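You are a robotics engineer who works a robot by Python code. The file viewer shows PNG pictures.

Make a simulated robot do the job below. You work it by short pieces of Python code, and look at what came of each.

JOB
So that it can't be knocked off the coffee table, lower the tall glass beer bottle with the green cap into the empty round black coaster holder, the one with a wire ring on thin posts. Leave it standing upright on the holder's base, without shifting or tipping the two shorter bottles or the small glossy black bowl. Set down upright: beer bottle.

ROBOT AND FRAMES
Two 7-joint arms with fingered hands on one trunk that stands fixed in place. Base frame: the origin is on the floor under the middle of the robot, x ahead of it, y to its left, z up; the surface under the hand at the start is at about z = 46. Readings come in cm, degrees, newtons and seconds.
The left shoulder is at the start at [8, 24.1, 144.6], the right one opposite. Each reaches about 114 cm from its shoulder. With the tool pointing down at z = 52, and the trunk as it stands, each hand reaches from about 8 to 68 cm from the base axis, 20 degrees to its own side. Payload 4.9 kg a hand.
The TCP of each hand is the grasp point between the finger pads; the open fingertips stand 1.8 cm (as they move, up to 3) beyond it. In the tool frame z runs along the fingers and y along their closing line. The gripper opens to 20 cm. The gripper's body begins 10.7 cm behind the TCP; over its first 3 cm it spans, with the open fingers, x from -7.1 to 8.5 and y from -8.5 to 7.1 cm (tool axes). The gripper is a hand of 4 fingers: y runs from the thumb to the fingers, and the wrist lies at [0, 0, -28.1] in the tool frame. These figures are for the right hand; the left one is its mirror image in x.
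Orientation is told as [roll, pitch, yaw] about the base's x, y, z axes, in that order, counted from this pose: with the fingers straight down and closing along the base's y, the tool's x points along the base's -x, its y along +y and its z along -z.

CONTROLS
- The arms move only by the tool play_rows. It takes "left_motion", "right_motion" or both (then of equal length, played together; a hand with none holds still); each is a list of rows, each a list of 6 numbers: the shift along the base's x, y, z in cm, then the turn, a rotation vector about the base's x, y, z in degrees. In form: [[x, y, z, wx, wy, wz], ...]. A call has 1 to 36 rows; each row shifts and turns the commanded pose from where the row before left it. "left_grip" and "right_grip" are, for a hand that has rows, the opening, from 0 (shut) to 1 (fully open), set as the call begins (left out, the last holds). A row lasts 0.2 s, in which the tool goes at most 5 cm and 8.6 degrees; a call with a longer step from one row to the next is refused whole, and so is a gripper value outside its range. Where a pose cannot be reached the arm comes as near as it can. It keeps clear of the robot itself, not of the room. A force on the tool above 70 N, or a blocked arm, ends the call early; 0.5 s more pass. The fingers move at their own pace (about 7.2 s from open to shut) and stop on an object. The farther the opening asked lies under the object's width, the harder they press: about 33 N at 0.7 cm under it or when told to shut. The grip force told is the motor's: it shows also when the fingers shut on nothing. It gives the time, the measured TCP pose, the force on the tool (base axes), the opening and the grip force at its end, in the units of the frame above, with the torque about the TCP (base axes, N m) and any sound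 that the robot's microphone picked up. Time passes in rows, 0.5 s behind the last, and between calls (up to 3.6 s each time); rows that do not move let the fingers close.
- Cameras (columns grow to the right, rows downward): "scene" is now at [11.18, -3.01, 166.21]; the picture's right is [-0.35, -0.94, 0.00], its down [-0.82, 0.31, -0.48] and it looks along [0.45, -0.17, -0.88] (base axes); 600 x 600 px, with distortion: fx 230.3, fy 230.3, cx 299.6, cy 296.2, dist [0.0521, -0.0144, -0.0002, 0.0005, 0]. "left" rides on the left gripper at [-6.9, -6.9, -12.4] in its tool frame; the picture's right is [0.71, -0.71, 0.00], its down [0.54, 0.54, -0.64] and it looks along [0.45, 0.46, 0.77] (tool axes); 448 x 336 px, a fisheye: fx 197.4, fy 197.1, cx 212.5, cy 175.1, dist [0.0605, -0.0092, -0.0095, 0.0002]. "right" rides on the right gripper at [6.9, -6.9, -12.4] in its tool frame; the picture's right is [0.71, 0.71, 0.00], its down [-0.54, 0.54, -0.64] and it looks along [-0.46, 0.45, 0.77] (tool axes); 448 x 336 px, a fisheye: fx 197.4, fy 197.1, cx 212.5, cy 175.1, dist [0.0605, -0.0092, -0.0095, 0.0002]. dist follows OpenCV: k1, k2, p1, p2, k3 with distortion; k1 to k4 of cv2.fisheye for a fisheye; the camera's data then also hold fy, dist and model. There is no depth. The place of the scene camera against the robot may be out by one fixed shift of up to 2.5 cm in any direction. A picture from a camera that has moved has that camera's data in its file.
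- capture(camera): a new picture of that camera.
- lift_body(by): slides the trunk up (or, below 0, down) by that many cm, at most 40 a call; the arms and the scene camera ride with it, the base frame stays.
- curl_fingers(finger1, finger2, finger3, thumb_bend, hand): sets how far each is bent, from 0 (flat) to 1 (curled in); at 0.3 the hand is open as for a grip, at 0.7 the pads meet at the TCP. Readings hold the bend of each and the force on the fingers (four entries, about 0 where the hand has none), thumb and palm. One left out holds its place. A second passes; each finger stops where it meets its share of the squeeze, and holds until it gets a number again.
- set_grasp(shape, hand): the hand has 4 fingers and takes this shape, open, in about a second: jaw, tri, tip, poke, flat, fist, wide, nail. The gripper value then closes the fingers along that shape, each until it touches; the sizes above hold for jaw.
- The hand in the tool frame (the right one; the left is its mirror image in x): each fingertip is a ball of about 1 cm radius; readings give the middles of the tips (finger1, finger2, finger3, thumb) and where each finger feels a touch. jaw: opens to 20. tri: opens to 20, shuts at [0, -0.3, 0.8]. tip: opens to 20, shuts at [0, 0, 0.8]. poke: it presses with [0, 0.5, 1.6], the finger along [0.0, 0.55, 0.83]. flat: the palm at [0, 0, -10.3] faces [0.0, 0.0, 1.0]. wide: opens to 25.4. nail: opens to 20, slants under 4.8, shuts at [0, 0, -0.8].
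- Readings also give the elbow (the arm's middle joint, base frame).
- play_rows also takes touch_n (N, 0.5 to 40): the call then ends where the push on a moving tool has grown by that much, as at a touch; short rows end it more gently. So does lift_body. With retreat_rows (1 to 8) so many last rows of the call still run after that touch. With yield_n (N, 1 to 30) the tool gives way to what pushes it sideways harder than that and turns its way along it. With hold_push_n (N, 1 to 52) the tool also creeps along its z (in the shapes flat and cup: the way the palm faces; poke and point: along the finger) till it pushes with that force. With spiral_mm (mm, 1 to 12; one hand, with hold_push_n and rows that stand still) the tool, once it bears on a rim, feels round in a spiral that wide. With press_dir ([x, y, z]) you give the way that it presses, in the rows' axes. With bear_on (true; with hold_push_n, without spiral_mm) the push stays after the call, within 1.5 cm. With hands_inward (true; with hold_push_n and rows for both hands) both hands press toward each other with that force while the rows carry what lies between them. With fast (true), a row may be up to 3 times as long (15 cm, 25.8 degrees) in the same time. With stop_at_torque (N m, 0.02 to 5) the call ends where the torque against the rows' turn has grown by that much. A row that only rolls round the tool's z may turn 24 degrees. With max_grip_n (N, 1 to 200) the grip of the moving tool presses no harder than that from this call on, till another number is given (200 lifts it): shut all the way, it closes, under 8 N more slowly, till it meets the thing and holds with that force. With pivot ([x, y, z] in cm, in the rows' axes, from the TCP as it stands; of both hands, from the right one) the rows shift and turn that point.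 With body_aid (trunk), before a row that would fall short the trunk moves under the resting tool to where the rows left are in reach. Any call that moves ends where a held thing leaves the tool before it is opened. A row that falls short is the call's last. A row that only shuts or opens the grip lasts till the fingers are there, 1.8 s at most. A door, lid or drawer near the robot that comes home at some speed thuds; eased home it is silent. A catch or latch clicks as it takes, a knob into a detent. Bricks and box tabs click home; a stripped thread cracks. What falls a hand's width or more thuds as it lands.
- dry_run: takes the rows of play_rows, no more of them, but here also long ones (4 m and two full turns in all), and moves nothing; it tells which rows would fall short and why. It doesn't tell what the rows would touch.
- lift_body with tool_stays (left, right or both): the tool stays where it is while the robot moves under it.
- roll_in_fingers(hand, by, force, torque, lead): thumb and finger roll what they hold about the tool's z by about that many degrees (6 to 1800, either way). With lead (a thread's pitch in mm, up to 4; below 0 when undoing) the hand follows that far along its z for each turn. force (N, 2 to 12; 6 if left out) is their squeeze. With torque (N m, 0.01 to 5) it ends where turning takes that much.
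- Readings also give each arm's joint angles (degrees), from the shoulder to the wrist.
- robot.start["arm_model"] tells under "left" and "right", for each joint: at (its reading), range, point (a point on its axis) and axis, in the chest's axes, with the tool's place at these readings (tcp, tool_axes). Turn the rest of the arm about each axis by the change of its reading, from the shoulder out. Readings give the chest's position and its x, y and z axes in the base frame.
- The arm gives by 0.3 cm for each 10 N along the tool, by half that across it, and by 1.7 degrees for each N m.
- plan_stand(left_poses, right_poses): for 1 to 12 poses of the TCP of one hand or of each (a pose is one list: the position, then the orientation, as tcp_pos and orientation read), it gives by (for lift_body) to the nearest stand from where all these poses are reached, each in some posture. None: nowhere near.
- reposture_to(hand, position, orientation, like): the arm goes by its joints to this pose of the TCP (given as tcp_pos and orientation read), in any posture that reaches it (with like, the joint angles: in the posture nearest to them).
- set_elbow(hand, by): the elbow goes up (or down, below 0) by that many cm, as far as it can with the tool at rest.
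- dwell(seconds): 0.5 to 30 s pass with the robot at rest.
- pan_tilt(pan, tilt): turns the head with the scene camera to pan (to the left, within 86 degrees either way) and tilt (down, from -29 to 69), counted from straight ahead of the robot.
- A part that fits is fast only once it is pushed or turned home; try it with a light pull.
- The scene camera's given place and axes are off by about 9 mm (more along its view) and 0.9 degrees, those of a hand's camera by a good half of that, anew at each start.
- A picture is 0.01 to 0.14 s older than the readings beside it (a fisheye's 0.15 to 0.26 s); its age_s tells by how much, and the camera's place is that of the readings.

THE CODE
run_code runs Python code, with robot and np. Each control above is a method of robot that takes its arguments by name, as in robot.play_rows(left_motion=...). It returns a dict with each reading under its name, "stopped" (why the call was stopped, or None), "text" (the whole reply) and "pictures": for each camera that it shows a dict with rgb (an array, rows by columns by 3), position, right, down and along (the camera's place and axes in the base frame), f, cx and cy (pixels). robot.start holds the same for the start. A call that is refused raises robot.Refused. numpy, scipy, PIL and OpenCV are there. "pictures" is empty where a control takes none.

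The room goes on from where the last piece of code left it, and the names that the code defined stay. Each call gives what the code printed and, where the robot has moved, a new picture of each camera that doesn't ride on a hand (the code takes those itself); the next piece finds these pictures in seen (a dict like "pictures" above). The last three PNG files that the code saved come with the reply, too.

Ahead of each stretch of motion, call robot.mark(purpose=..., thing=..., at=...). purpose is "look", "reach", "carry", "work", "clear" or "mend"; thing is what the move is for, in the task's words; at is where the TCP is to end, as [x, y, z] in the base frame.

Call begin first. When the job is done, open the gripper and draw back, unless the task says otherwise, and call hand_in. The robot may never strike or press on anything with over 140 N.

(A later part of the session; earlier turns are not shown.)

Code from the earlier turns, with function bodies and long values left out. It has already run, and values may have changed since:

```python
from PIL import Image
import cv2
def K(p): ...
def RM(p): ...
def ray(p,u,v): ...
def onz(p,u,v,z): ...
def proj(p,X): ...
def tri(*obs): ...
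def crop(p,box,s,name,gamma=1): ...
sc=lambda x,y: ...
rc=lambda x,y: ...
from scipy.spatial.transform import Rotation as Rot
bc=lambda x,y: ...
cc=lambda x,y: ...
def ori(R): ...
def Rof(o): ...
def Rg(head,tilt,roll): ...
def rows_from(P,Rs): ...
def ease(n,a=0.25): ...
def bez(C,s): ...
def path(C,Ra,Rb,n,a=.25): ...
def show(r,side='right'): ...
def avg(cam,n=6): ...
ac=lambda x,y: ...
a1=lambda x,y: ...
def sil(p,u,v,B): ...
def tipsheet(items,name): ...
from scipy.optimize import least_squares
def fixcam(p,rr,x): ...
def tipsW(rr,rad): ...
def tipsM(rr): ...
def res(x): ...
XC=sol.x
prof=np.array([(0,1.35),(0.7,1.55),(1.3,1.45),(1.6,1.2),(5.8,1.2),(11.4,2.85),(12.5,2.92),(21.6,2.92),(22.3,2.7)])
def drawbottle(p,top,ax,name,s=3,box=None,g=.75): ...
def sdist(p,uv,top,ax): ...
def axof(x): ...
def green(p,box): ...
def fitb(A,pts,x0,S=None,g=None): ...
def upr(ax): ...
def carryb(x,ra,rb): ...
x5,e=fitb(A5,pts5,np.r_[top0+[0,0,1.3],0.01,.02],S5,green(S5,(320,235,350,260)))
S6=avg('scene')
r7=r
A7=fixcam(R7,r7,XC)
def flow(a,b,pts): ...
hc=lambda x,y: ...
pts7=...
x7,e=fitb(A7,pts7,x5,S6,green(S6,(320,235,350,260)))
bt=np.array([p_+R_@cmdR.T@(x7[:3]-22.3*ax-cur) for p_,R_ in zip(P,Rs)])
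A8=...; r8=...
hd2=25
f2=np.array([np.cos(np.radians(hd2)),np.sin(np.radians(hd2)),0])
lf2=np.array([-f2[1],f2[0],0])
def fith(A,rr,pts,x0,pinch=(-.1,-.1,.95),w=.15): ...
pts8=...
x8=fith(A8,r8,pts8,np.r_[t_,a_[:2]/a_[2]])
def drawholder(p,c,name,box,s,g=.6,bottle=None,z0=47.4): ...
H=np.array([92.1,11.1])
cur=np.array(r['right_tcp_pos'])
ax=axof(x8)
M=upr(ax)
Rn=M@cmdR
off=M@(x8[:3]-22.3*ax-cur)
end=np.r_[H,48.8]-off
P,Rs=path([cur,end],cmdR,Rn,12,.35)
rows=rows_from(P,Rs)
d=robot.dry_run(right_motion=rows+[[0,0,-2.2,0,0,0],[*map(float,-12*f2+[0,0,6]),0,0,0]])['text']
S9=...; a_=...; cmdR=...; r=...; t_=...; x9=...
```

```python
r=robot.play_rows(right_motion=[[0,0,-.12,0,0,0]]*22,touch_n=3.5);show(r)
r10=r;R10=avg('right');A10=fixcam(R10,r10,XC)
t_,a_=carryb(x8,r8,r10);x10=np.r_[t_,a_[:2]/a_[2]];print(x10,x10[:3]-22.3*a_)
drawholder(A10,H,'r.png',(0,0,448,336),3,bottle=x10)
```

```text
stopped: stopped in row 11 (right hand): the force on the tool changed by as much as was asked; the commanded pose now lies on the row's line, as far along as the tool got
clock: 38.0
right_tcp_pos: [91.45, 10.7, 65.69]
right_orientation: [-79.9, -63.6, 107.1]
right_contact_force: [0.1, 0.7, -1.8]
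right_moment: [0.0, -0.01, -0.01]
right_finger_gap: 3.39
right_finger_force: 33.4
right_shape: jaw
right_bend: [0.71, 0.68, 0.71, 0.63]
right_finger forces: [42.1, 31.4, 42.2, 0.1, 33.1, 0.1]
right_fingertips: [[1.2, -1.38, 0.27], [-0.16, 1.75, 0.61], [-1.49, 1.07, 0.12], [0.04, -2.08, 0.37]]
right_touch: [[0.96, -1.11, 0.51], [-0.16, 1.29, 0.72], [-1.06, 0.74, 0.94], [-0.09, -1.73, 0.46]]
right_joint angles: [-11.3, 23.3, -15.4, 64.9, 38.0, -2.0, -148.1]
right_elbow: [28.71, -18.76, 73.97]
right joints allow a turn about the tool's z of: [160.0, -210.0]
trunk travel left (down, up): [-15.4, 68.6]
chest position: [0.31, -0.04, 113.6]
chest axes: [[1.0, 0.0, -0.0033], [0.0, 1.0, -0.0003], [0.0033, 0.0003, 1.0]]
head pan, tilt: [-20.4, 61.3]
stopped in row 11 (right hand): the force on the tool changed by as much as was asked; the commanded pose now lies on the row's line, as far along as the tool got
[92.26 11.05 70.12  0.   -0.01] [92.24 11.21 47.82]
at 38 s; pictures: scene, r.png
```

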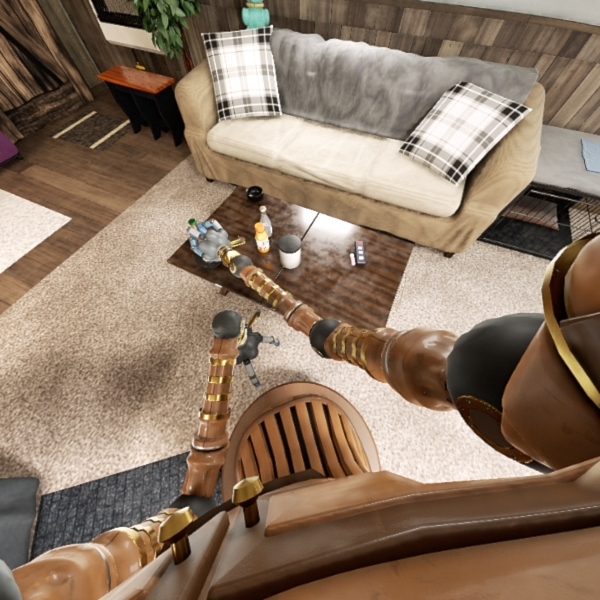

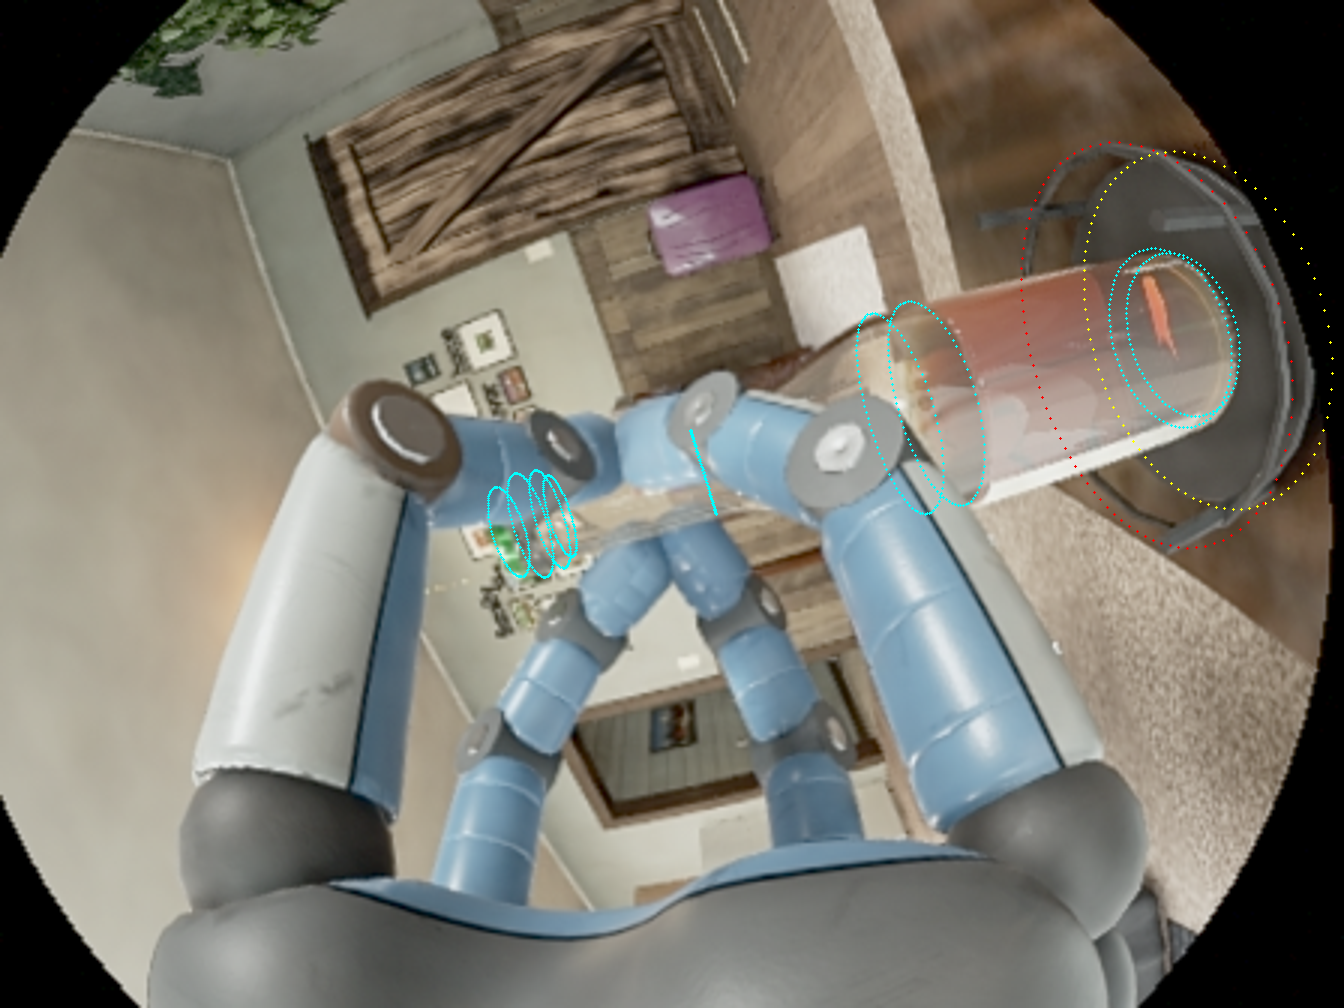

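```python
r=robot.play_rows(right_motion=[[0,0,-.08,0,0,0]]*2+[[0]*6]*4,max_grip_n=5);show(r)
r11=r;R11=avg('right');A11=fixcam(R11,r11,XC)
drawholder(A11,H,'r.png',(0,0,448,336),3,bottle=x10)
```

```text
stopped: None
clock: 39.7
right_tcp_pos: [91.46, 10.7, 65.74]
right_orientation: [-80.3, -63.2, 107.4]
right_contact_force: [0.2, -0.9, 1.6]
right_mean force: [0.11, -0.96, 1.03]
right_moment: [-0.18, -0.01, -0.01]
right_finger_gap: 3.32
right_finger_force: 4.7
right_shape: jaw
right_bend: [0.67, 0.68, 0.66, 0.62]
right_finger forces: [8.8, 2.7, 5.4, 0.0, 0.1, 0.0]
right_fingertips: [[1.82, -1.03, 0.74], [-0.39, 1.79, 0.61], [-2.36, 0.6, 0.47], [0.03, -2.51, 0.61]]
right_touch: [[1.46, -0.41, 1.26], [0.01, 1.29, 1.05], [-1.95, 0.11, 1.39], -]
right_joint angles: [-11.4, 23.3, -15.3, 64.7, 37.8, -1.9, -148.3]
right_elbow: [28.66, -18.62, 74.36]
right joints allow a turn about the tool's z of: [160.0, -210.0]
trunk travel left (down, up): [-15.4, 68.6]
chest position: [0.31, -0.04, 113.77]
chest axes: [[1.0, 0.0, -0.0029], [0.0, 1.0, -0.0002], [0.0029, 0.0002, 1.0]]
head pan, tilt: [-20.4, 61.3]
at 40 s; pictures: scene, r.png
```

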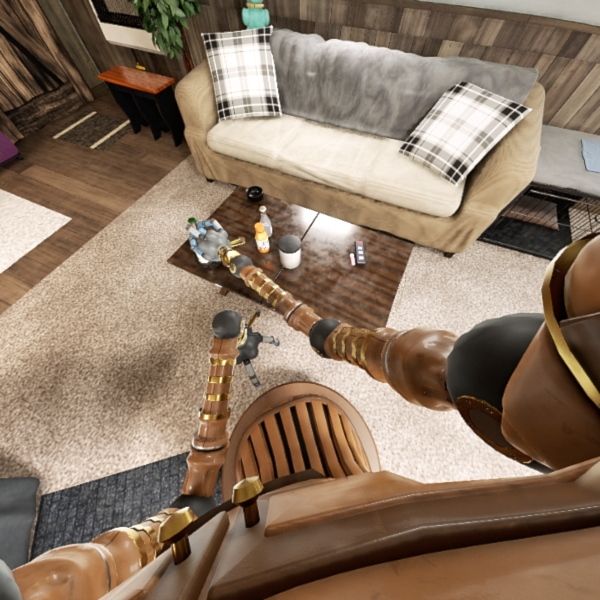

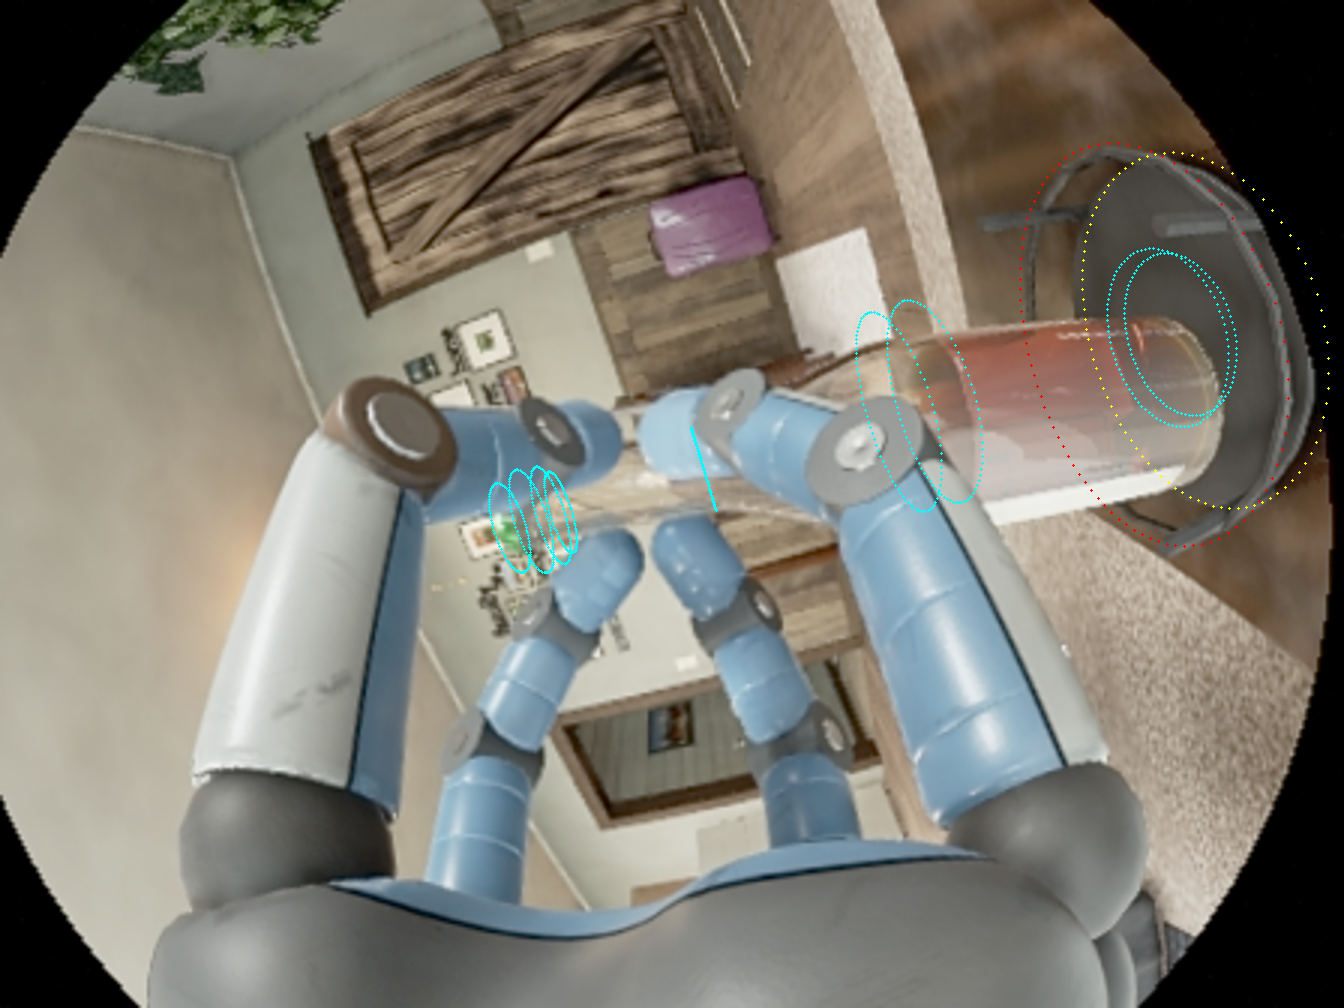

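```python
pts11=[(518,571),(810,377),(880,345),(960,331),(1050,322),(1140,316),(1224,410),(1170,489),(1080,509),(1010,523)]
x11=fith(A11,r11,pts11,x10,pinch=(-.1,-.15,1.15),w=.2)
drawholder(A11,H,'r.png',(140,40,448,220),4.5,bottle=x11)
crop(R11,(310,40,448,200),7,'a.png',.6)
S11=avg('scene');crop(S11,(170,205,240,280),14,'s.png',.7)
```

```text
[92.41 10.64 70.41  0.06 -0.11] [ 1.15 -0.09 -0.12  0.47  0.   -0.82  0.55  0.54 -0.38 -1.31 -0.05 -2.1
 -0.23]
fwd 0.7144826693194469 left -7.189568222183255 bottom [90.98 13.05 48.29]
at 40 s; pictures: r.png, a.png, s.png
```

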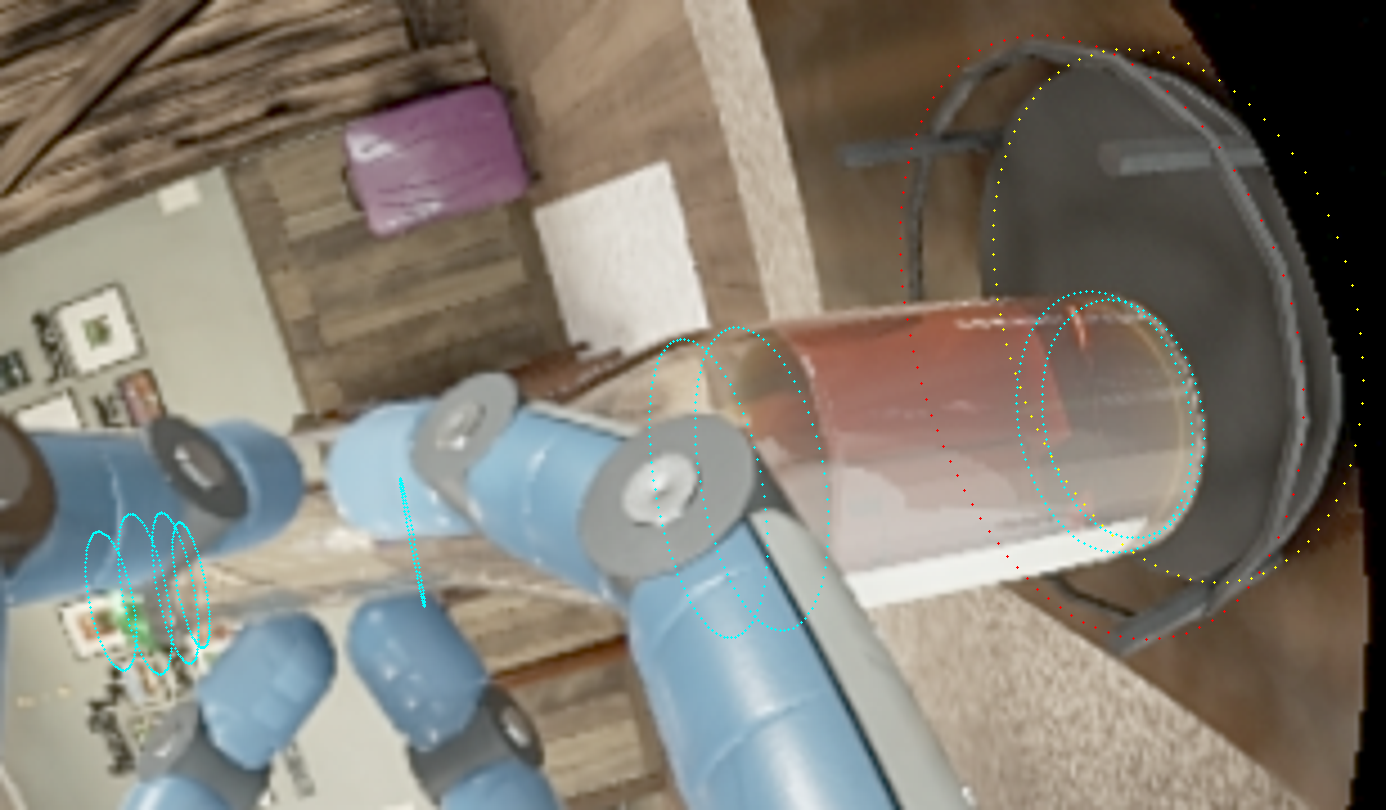

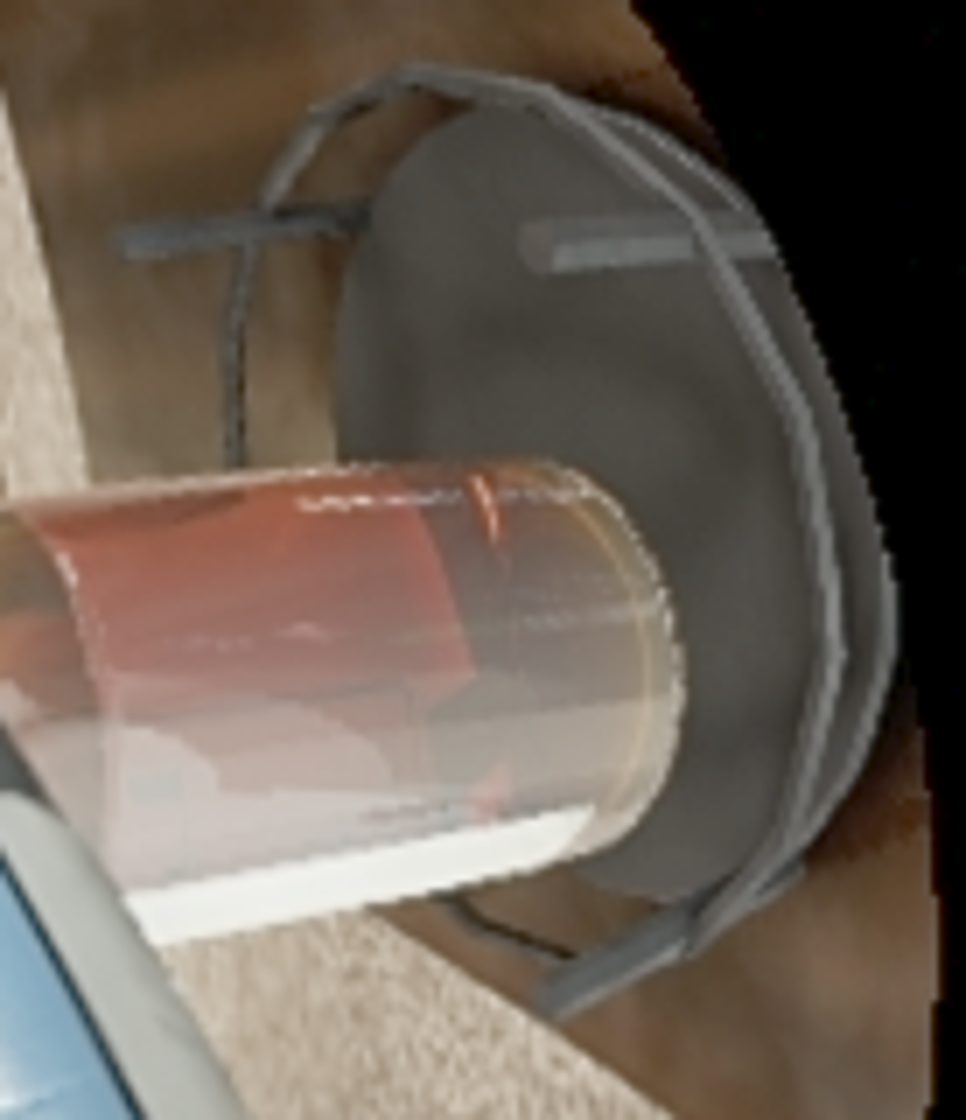

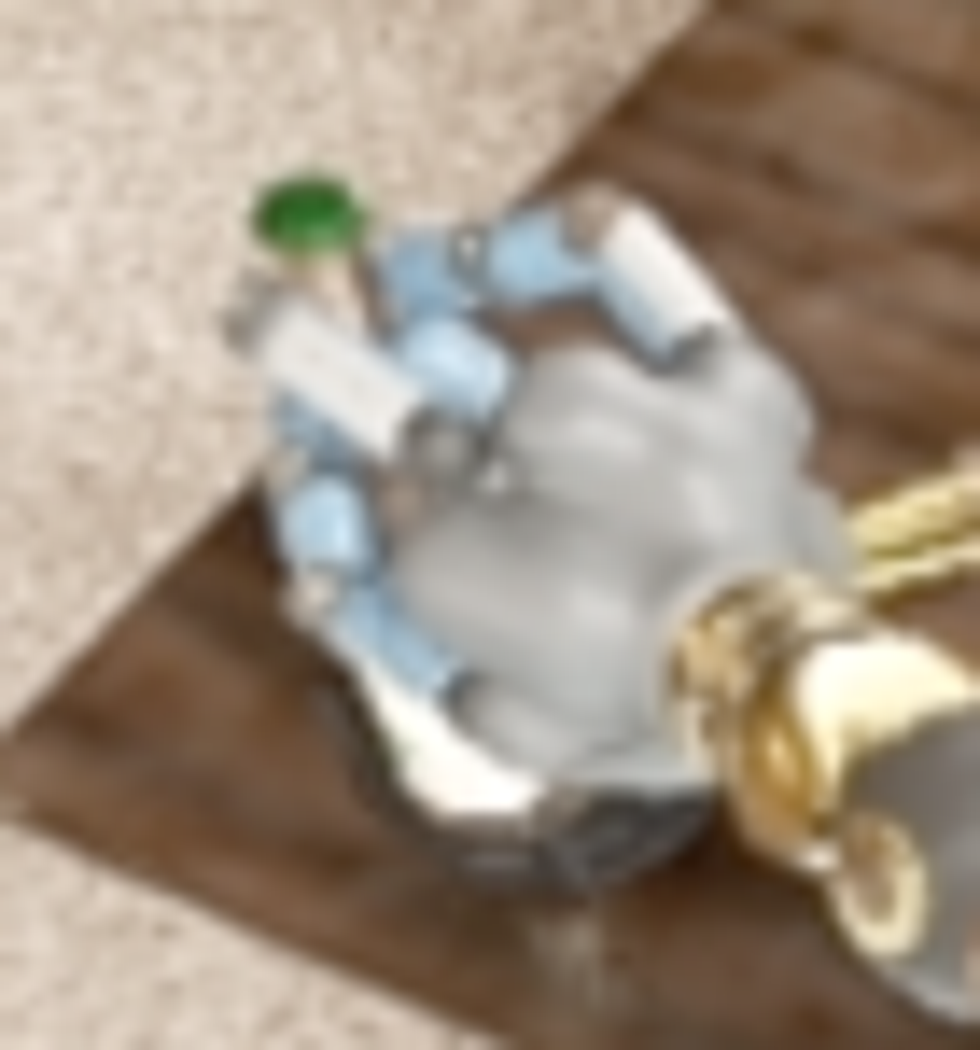

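```python
cur=np.array(r['right_tcp_pos']);ax=axof(x11)
v=np.cross(ax,[0,0,1.]);sgn=np.sign(v@f2);print(v,sgn)
Rn=Rot.from_rotvec(sgn*f2*12,degrees=True).as_matrix()@cmdR
P,Rs=path([cur,cur+[0,0,.1]],cmdR,Rn,8,.3);rows=rows_from(P,Rs)
d=robot.dry_run(right_motion=rows)['text'];print(d)
robot.mark(purpose='mend',thing='beer bottle',at=[float(x) for x in P[-1]])
r=robot.play_rows(right_motion=rows+[[0]*6]*2);show(r);cmdR=Rn
r12=r;R12=avg('right');A12=fixcam(R12,r12,XC)
drawholder(A12,H,'r.png',(0,0,448,336),3,bottle=x10)
```

```text
[-0.11 -0.06  0.  ] -1.0
every row is in reach
right fingertips at the last pose, as now bent (base frame): [[92.8, 9.2, 64.8], [91.2, 12.4, 64.8], [91.1, 12.7, 67.0], [92.9, 9.2, 67.1]]
stopped: None
clock: 41.8
right_tcp_pos: [91.33, 10.71, 65.68]
right_orientation: [-82.6, -51.6, 109.6]
right_contact_force: [0.1, 1.2, 1.9]
right_mean force: [0.21, 0.52, 1.54]
right_moment: [0.08, -0.04, 0.01]
right_finger_gap: 3.34
right_finger_force: 5.3
right_shape: jaw
right_bend: [0.67, 0.66, 0.65, 0.62]
right_finger forces: [4.9, 5.5, 1.9, 0.1, 1.9, 0.0]
right_fingertips: [[1.91, -0.61, 0.71], [-0.53, 2.0, 0.65], [-2.4, 0.18, 0.62], [0.03, -2.51, 0.61]]
right_touch: [[1.55, -0.1, 1.64], [-0.03, 1.63, 1.65], [-1.97, -0.34, 1.32], [-0.5, -2.09, 1.11]]
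right_joint angles: [-14.5, 22.9, -10.9, 65.1, 29.7, -2.2, -153.7]
right_elbow: [28.45, -18.11, 74.04]
right joints allow a turn about the tool's z of: [130.0, -200.0]
trunk travel left (down, up): [-15.4, 68.6]
chest position: [0.32, -0.03, 113.77]
chest axes: [[1.0, 0.0, -0.003], [0.0, 1.0, -0.0003], [0.003, 0.0003, 1.0]]
head pan, tilt: [-20.4, 61.3]
at 42 s; pictures: scene, r.png
```

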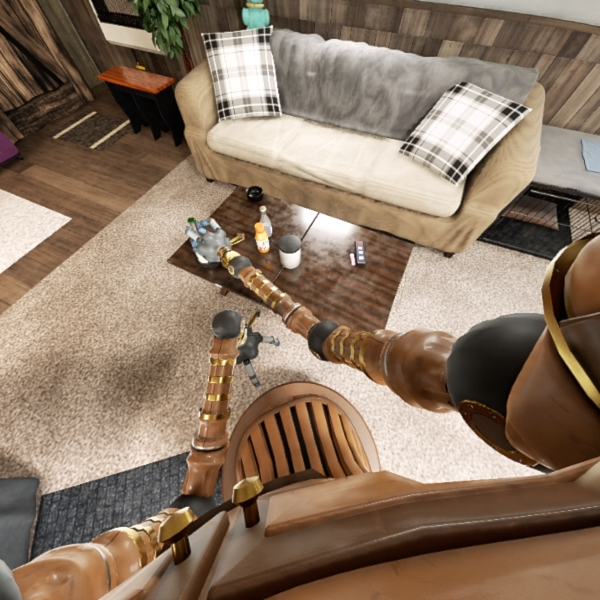

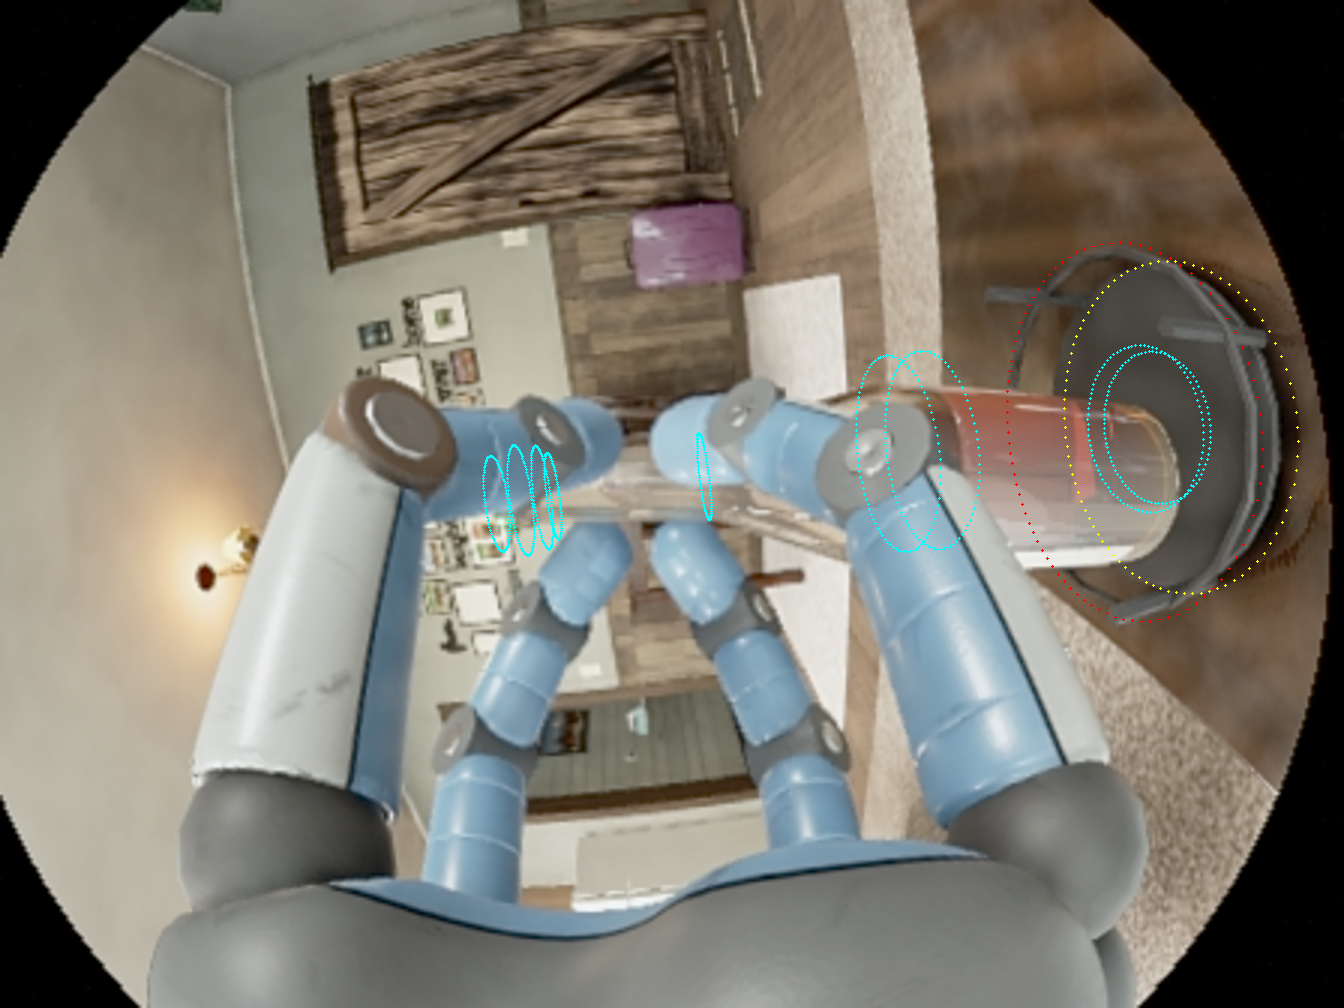

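```python
crop(R12,(300,70,440,220),7,'a.png',.6)
crop(R12,(140,115,300,205),8,'b.png',.8)
S12=avg('scene');crop(S12,(170,205,240,280),14,'s.png',.7)
print(green(S9,(180,210,205,232)),proj(S9,x9[:3]),green(S11,(180,210,205,232)),proj(S11,x11[:3]),green(S12,(180,210,205,232)))
```

```text
[190.97 219.76] [[192.13 213.54]] [191.91 220.09] [[194.09 214.71]] [191.51 220.25]
at 42 s; pictures: a.png, b.png, s.png
```

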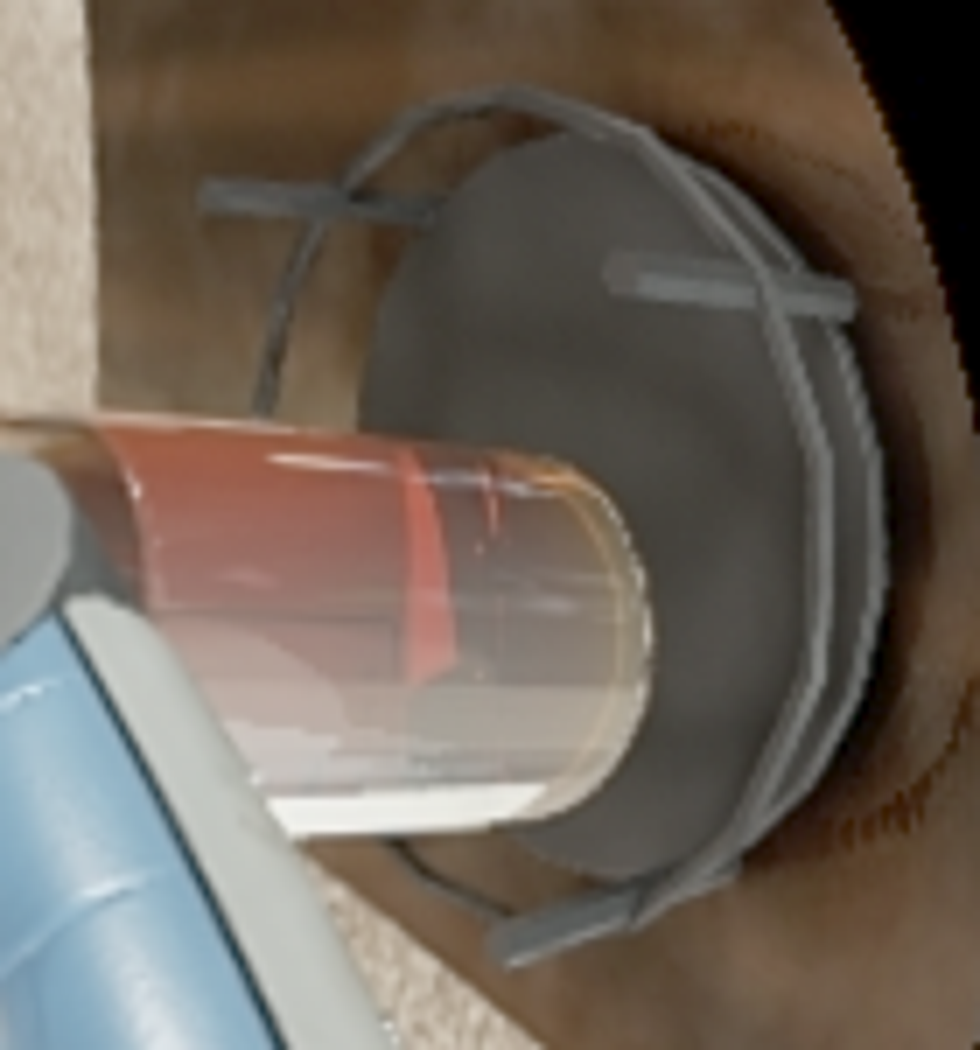

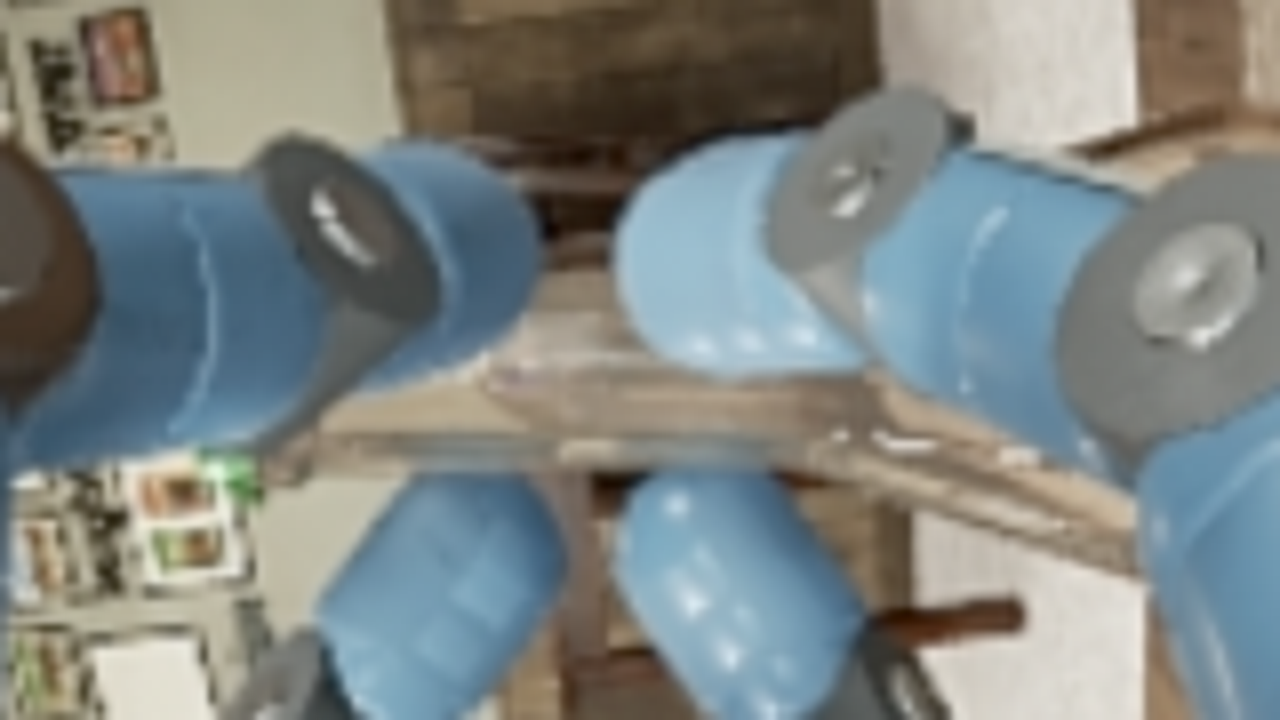

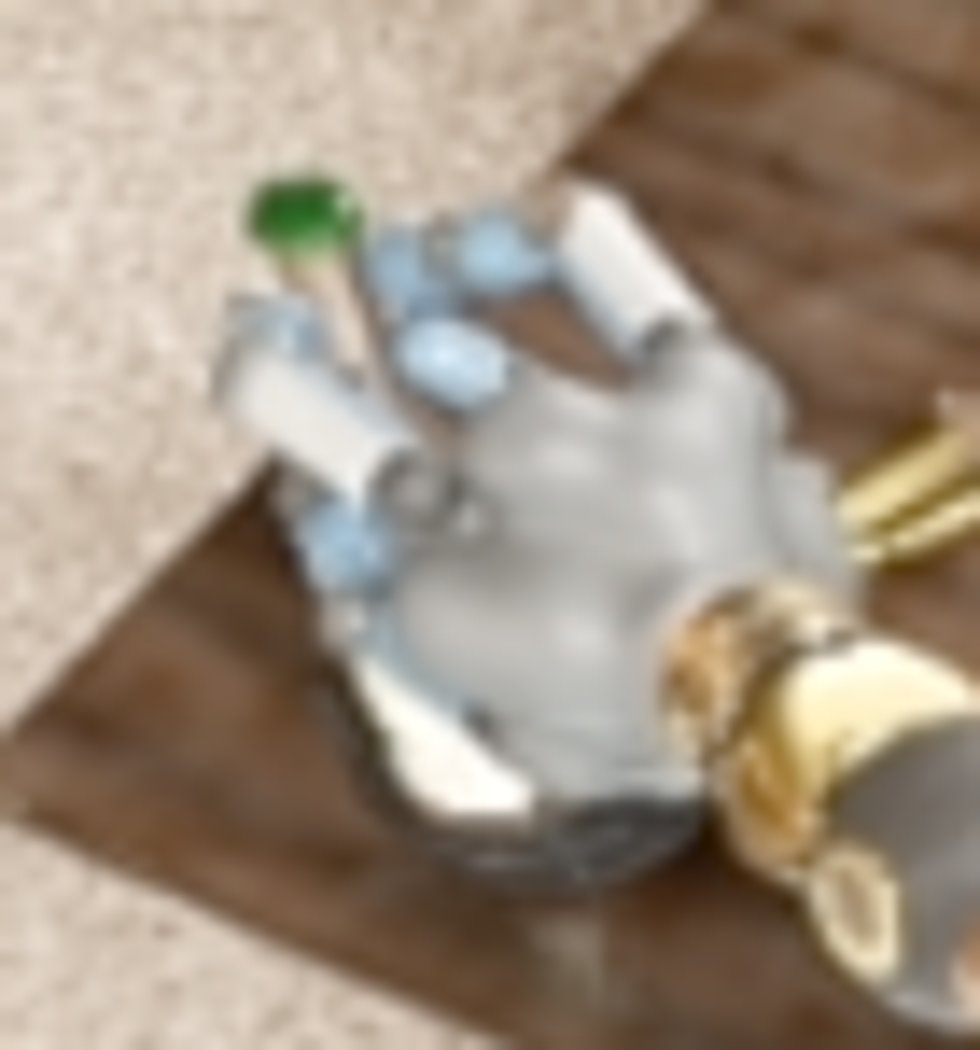

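```python
fa=lambda x,y:(3*(300+x/7),3*(70+y/7));fb=lambda x,y:(3*(140+x/8),3*(115+y/8))
pts12=[fa(*q) for q in [(100,412),(300,424),(500,450),(655,640),(500,828),(300,841)]]+[fb(*q) for q in [(255,505),(400,476),(600,472),(1000,545),(1100,138)]]
x12=fith(A12,r12,pts12,x11,pinch=(-.2,-.2,1.6),w=.2)
def circ(P):
    s=least_squares(lambda c:np.linalg.norm(P-c[:2],axis=1)-c[2],[92,11,6]);return s.x,s.fun
basepx=[(580,128),(480,165),(400,262),(360,400),(540,858),(610,876),(810,790),(875,650),(888,540),(868,410),(740,195)]
for z in (47.4,47.8,48.2): print(z,circ(np.array([onz(A12,*rc(*fa(*q)),z)[:2] for q in basepx])))
ringpx=[(265,410),(300,270),(400,125),(510,98),(635,135),(760,280),(820,460),(818,680),(745,830),(440,882),(390,845)]
for z in (50.3,50.7,51): print(z,circ(np.array([onz(A12,*rc(*fa(*q)),z)[:2] for q in ringpx])))
drawholder(A12,H,'r.png',(140,60,448,220),4.5,bottle=x12,z0=47.8)
```

```text
[92.99 10.99 70.37  0.08 -0.1 ] [-0.23  0.89 -0.02 -0.41  0.24  0.56 -0.28  0.53  0.25 -0.5  -0.13 -0.42
 -0.96 -0.06]
fwd 1.8411608862038429 left -7.3569140695302195 bottom [91.14 13.27 48.27]
47.4 (array([92.54, 11.74,  5.92]), array([-0.01, -0.02,  0.02,  0.05,  0.02, -0.1 ,  0.02,  0.05,  0.06,
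       -0.01, -0.07]))
47.8 (array([92.37, 11.42,  5.79]), array([-0.01, -0.02,  0.02,  0.04,  0.02, -0.1 ,  0.02,  0.05,  0.06,
       -0.01, -0.07]))
48.2 (array([92.19, 11.1 ,  5.67]), array([-0.01, -0.02,  0.02,  0.04,  0.02, -0.1 ,  0.02,  0.05,  0.06,
       -0.01, -0.06]))
50.3 (array([92.12, 10.97,  5.94]), array([ 0.05, -0.06,  0.06, -0.04,  0.01, -0.02, -0.03,  0.07,  0.  ,
       -0.09,  0.05]))
50.7 (array([91.92, 10.61,  5.79]), array([ 0.05, -0.06,  0.05, -0.04,  0.01, -0.02, -0.03,  0.07,  0.  ,
       -0.09,  0.05]))
51 (array([91.77, 10.34,  5.67]), array([ 0.05, -0.06,  0.05, -0.04,  0.01, -0.02, -0.03,  0.06,  0.  ,
       -0.08,  0.05]))
at 42 s; pictures: r.png
```

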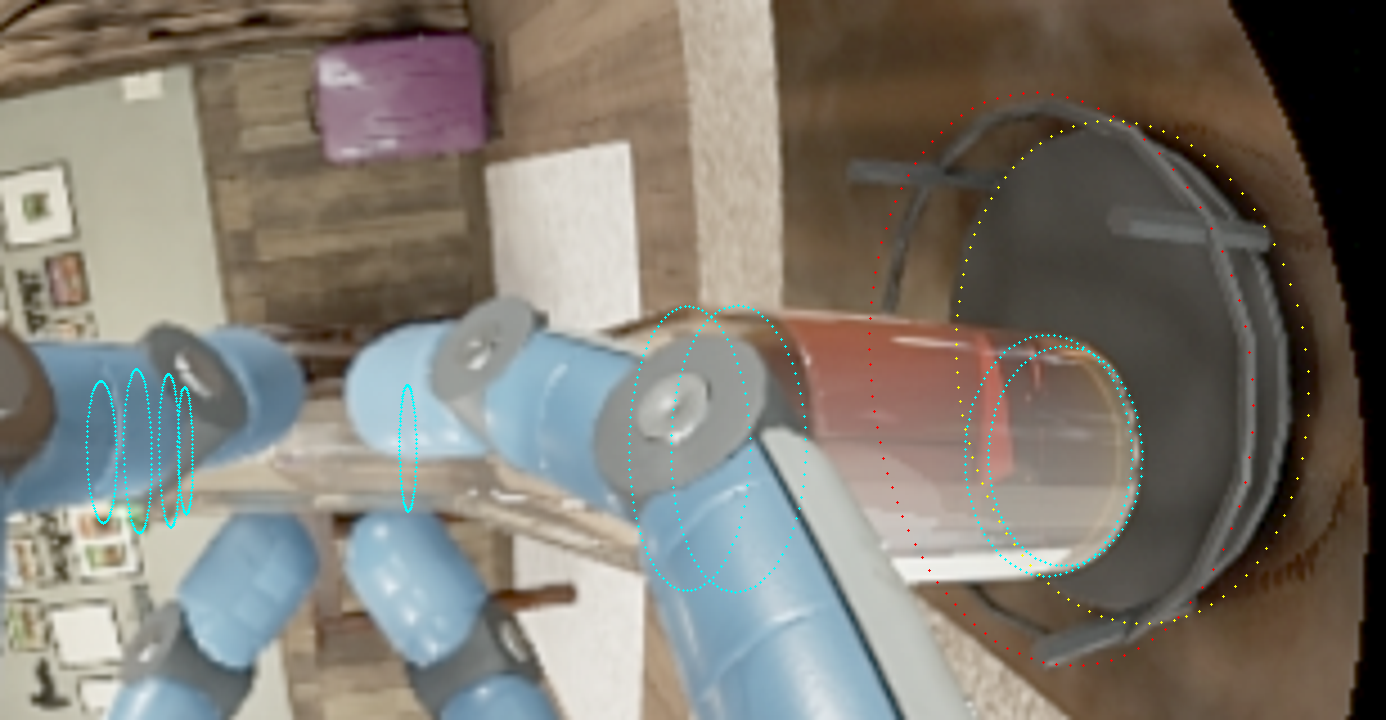

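```python
cur=np.array(r['right_tcp_pos'])
Rn=Rot.from_rotvec(-f2*6,degrees=True).as_matrix()@cmdR
end=cur+2.25*lf2-0.3*f2+[0,0,-.12]
P,Rs=path([cur,end],cmdR,Rn,8,.3);rows=rows_from(P,Rs)
d=robot.dry_run(right_motion=rows+[[*map(float,-14*f2+[0,0,6]),0,0,0]])['text'];print(d)
if d.startswith('every row'):
    robot.mark(purpose='mend',thing='beer bottle',at=[float(x) for x in end])
    r=robot.play_rows(right_motion=rows+[[0]*6]*2);show(r);cmdR=Rn
    r13=r;R13=avg('right');A13=fixcam(R13,r13,XC);H=np.array([92.35,11.35])
    drawholder(A13,H,'r.png',(0,0,448,336),3,bottle=np.array([91.13,13.29,70.2,0,0]),z0=47.9)
```

```text
every row is in reach
right fingertips at the last pose, as now bent (base frame): [[78.8, 5.4, 70.6], [77.3, 8.6, 70.5], [77.4, 8.6, 73.1], [78.9, 5.4, 73.2]]
stopped: None
clock: 45.1
right_tcp_pos: [90.02, 12.66, 65.64]
right_orientation: [-83.6, -45.9, 110.4]
right_contact_force: [0.7, 1.1, 0.1]
right_mean force: [-0.02, 0.09, 0.86]
right_moment: [-0.01, -0.08, 0.01]
right_finger_gap: 3.35
right_finger_force: 4.5
right_shape: jaw
right_bend: [0.67, 0.66, 0.65, 0.62]
right_finger forces: [6.1, 4.6, 2.3, 0.1, 0.9, 0.0]
right_fingertips: [[1.91, -0.61, 0.71], [-0.57, 1.99, 0.74], [-2.4, 0.3, 0.68], [-0.03, -2.66, 0.56]]
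right_touch: [[1.59, -0.13, 1.65], [0.05, 1.69, 1.69], [-1.98, -0.32, 1.51], [-0.49, -2.1, 1.1]]
right_joint angles: [-18.8, 22.2, -7.6, 65.9, -11.2, -2.3, -119.9]
right_elbow: [27.45, -17.1, 73.75]
right joints allow a turn about the tool's z of: [0.0, -190.0]
trunk travel left (down, up): [-15.4, 68.6]
chest position: [0.32, -0.02, 113.73]
chest axes: [[1.0, 0.0, -0.003], [0.0, 1.0, -0.0004], [0.003, 0.0004, 1.0]]
head pan, tilt: [-20.4, 61.3]
at 45 s; pictures: scene, r.png
```

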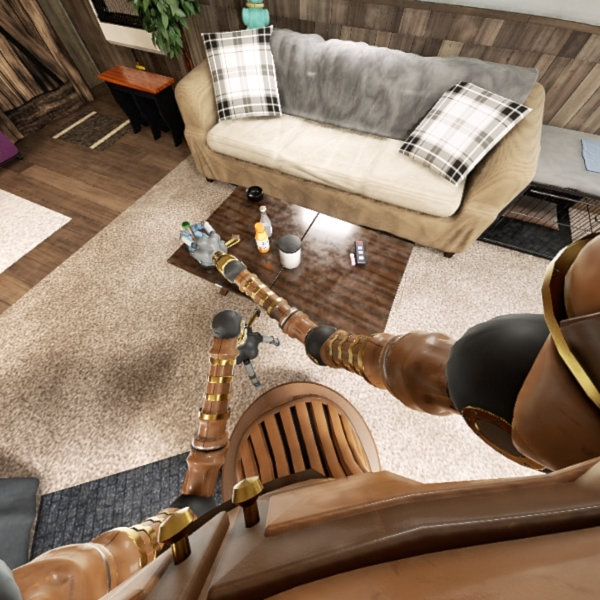

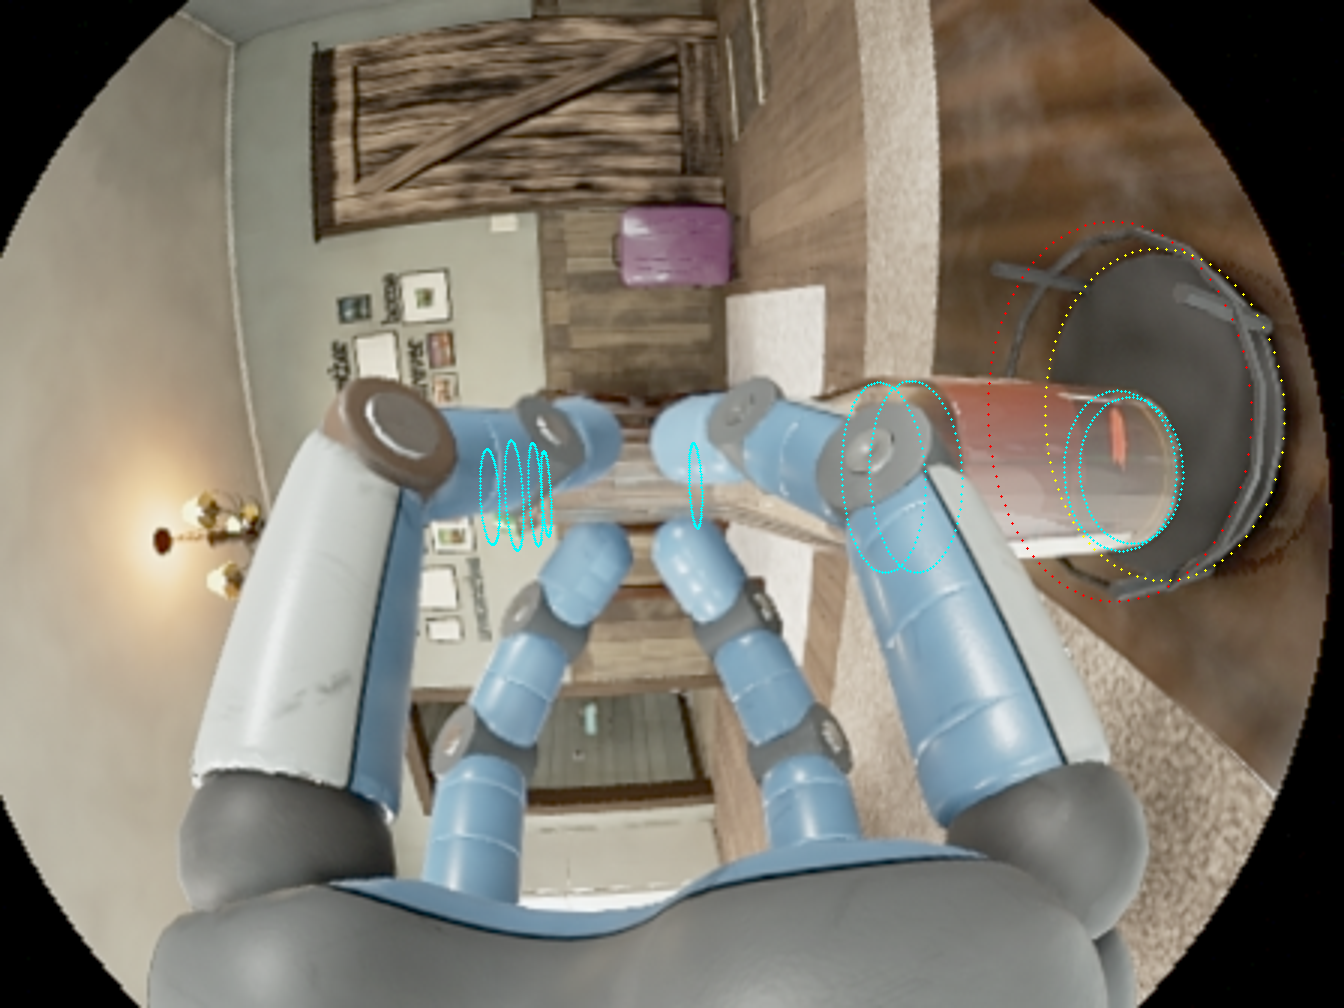

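```python
cur=np.array(r['right_tcp_pos']);back=cur-16*f2+[0,0,9]
robot.mark(purpose='clear',thing='beer bottle',at=[float(x) for x in back])
r=robot.play_rows(right_motion=[[0]*6],right_grip=0.45);show(r)
r14=r;R14=avg('right');A14=fixcam(R14,r14,XC)
drawholder(A14,H,'r.png',(0,0,448,336),3,bottle=np.array([91.13,13.29,70.2,0,0]),z0=47.9)
crop(R14,(300,65,440,215),7,'a.png',.6)
```

```text
stopped: None
clock: 46.6
right_tcp_pos: [90.03, 12.66, 65.63]
right_orientation: [-83.3, -46.0, 110.3]
right_contact_force: [-0.5, 0.2, -0.6]
right_mean force: [-0.17, 0.11, 0.15]
right_moment: [-0.01, 0.01, -0.02]
right_finger_gap: 8.9
right_finger_force: 0.0
right_shape: jaw
right_bend: [0.52, 0.52, 0.52, 0.52]
right_finger forces: [0.0, 0.0, 0.0, 0.0, 0.1, 0.0]
right_fingertips: [[5.57, 0.03, 0.82], [0.03, 5.49, 0.84], [-5.39, 0.04, 0.81], [0.02, -5.54, 0.85]]
right_joint angles: [-18.7, 22.2, -7.7, 65.9, -11.1, -2.4, -119.8]
right_elbow: [27.45, -17.1, 73.75]
right joints allow a turn about the tool's z of: [0.0, 0.0]
trunk travel left (down, up): [-15.4, 68.6]
chest position: [0.33, -0.02, 113.73]
chest axes: [[1.0, 0.0, -0.0031], [0.0, 1.0, -0.0004], [0.0031, 0.0004, 1.0]]
head pan, tilt: [-20.4, 61.3]
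at 47 s; pictures: scene, r.png, a.png
```

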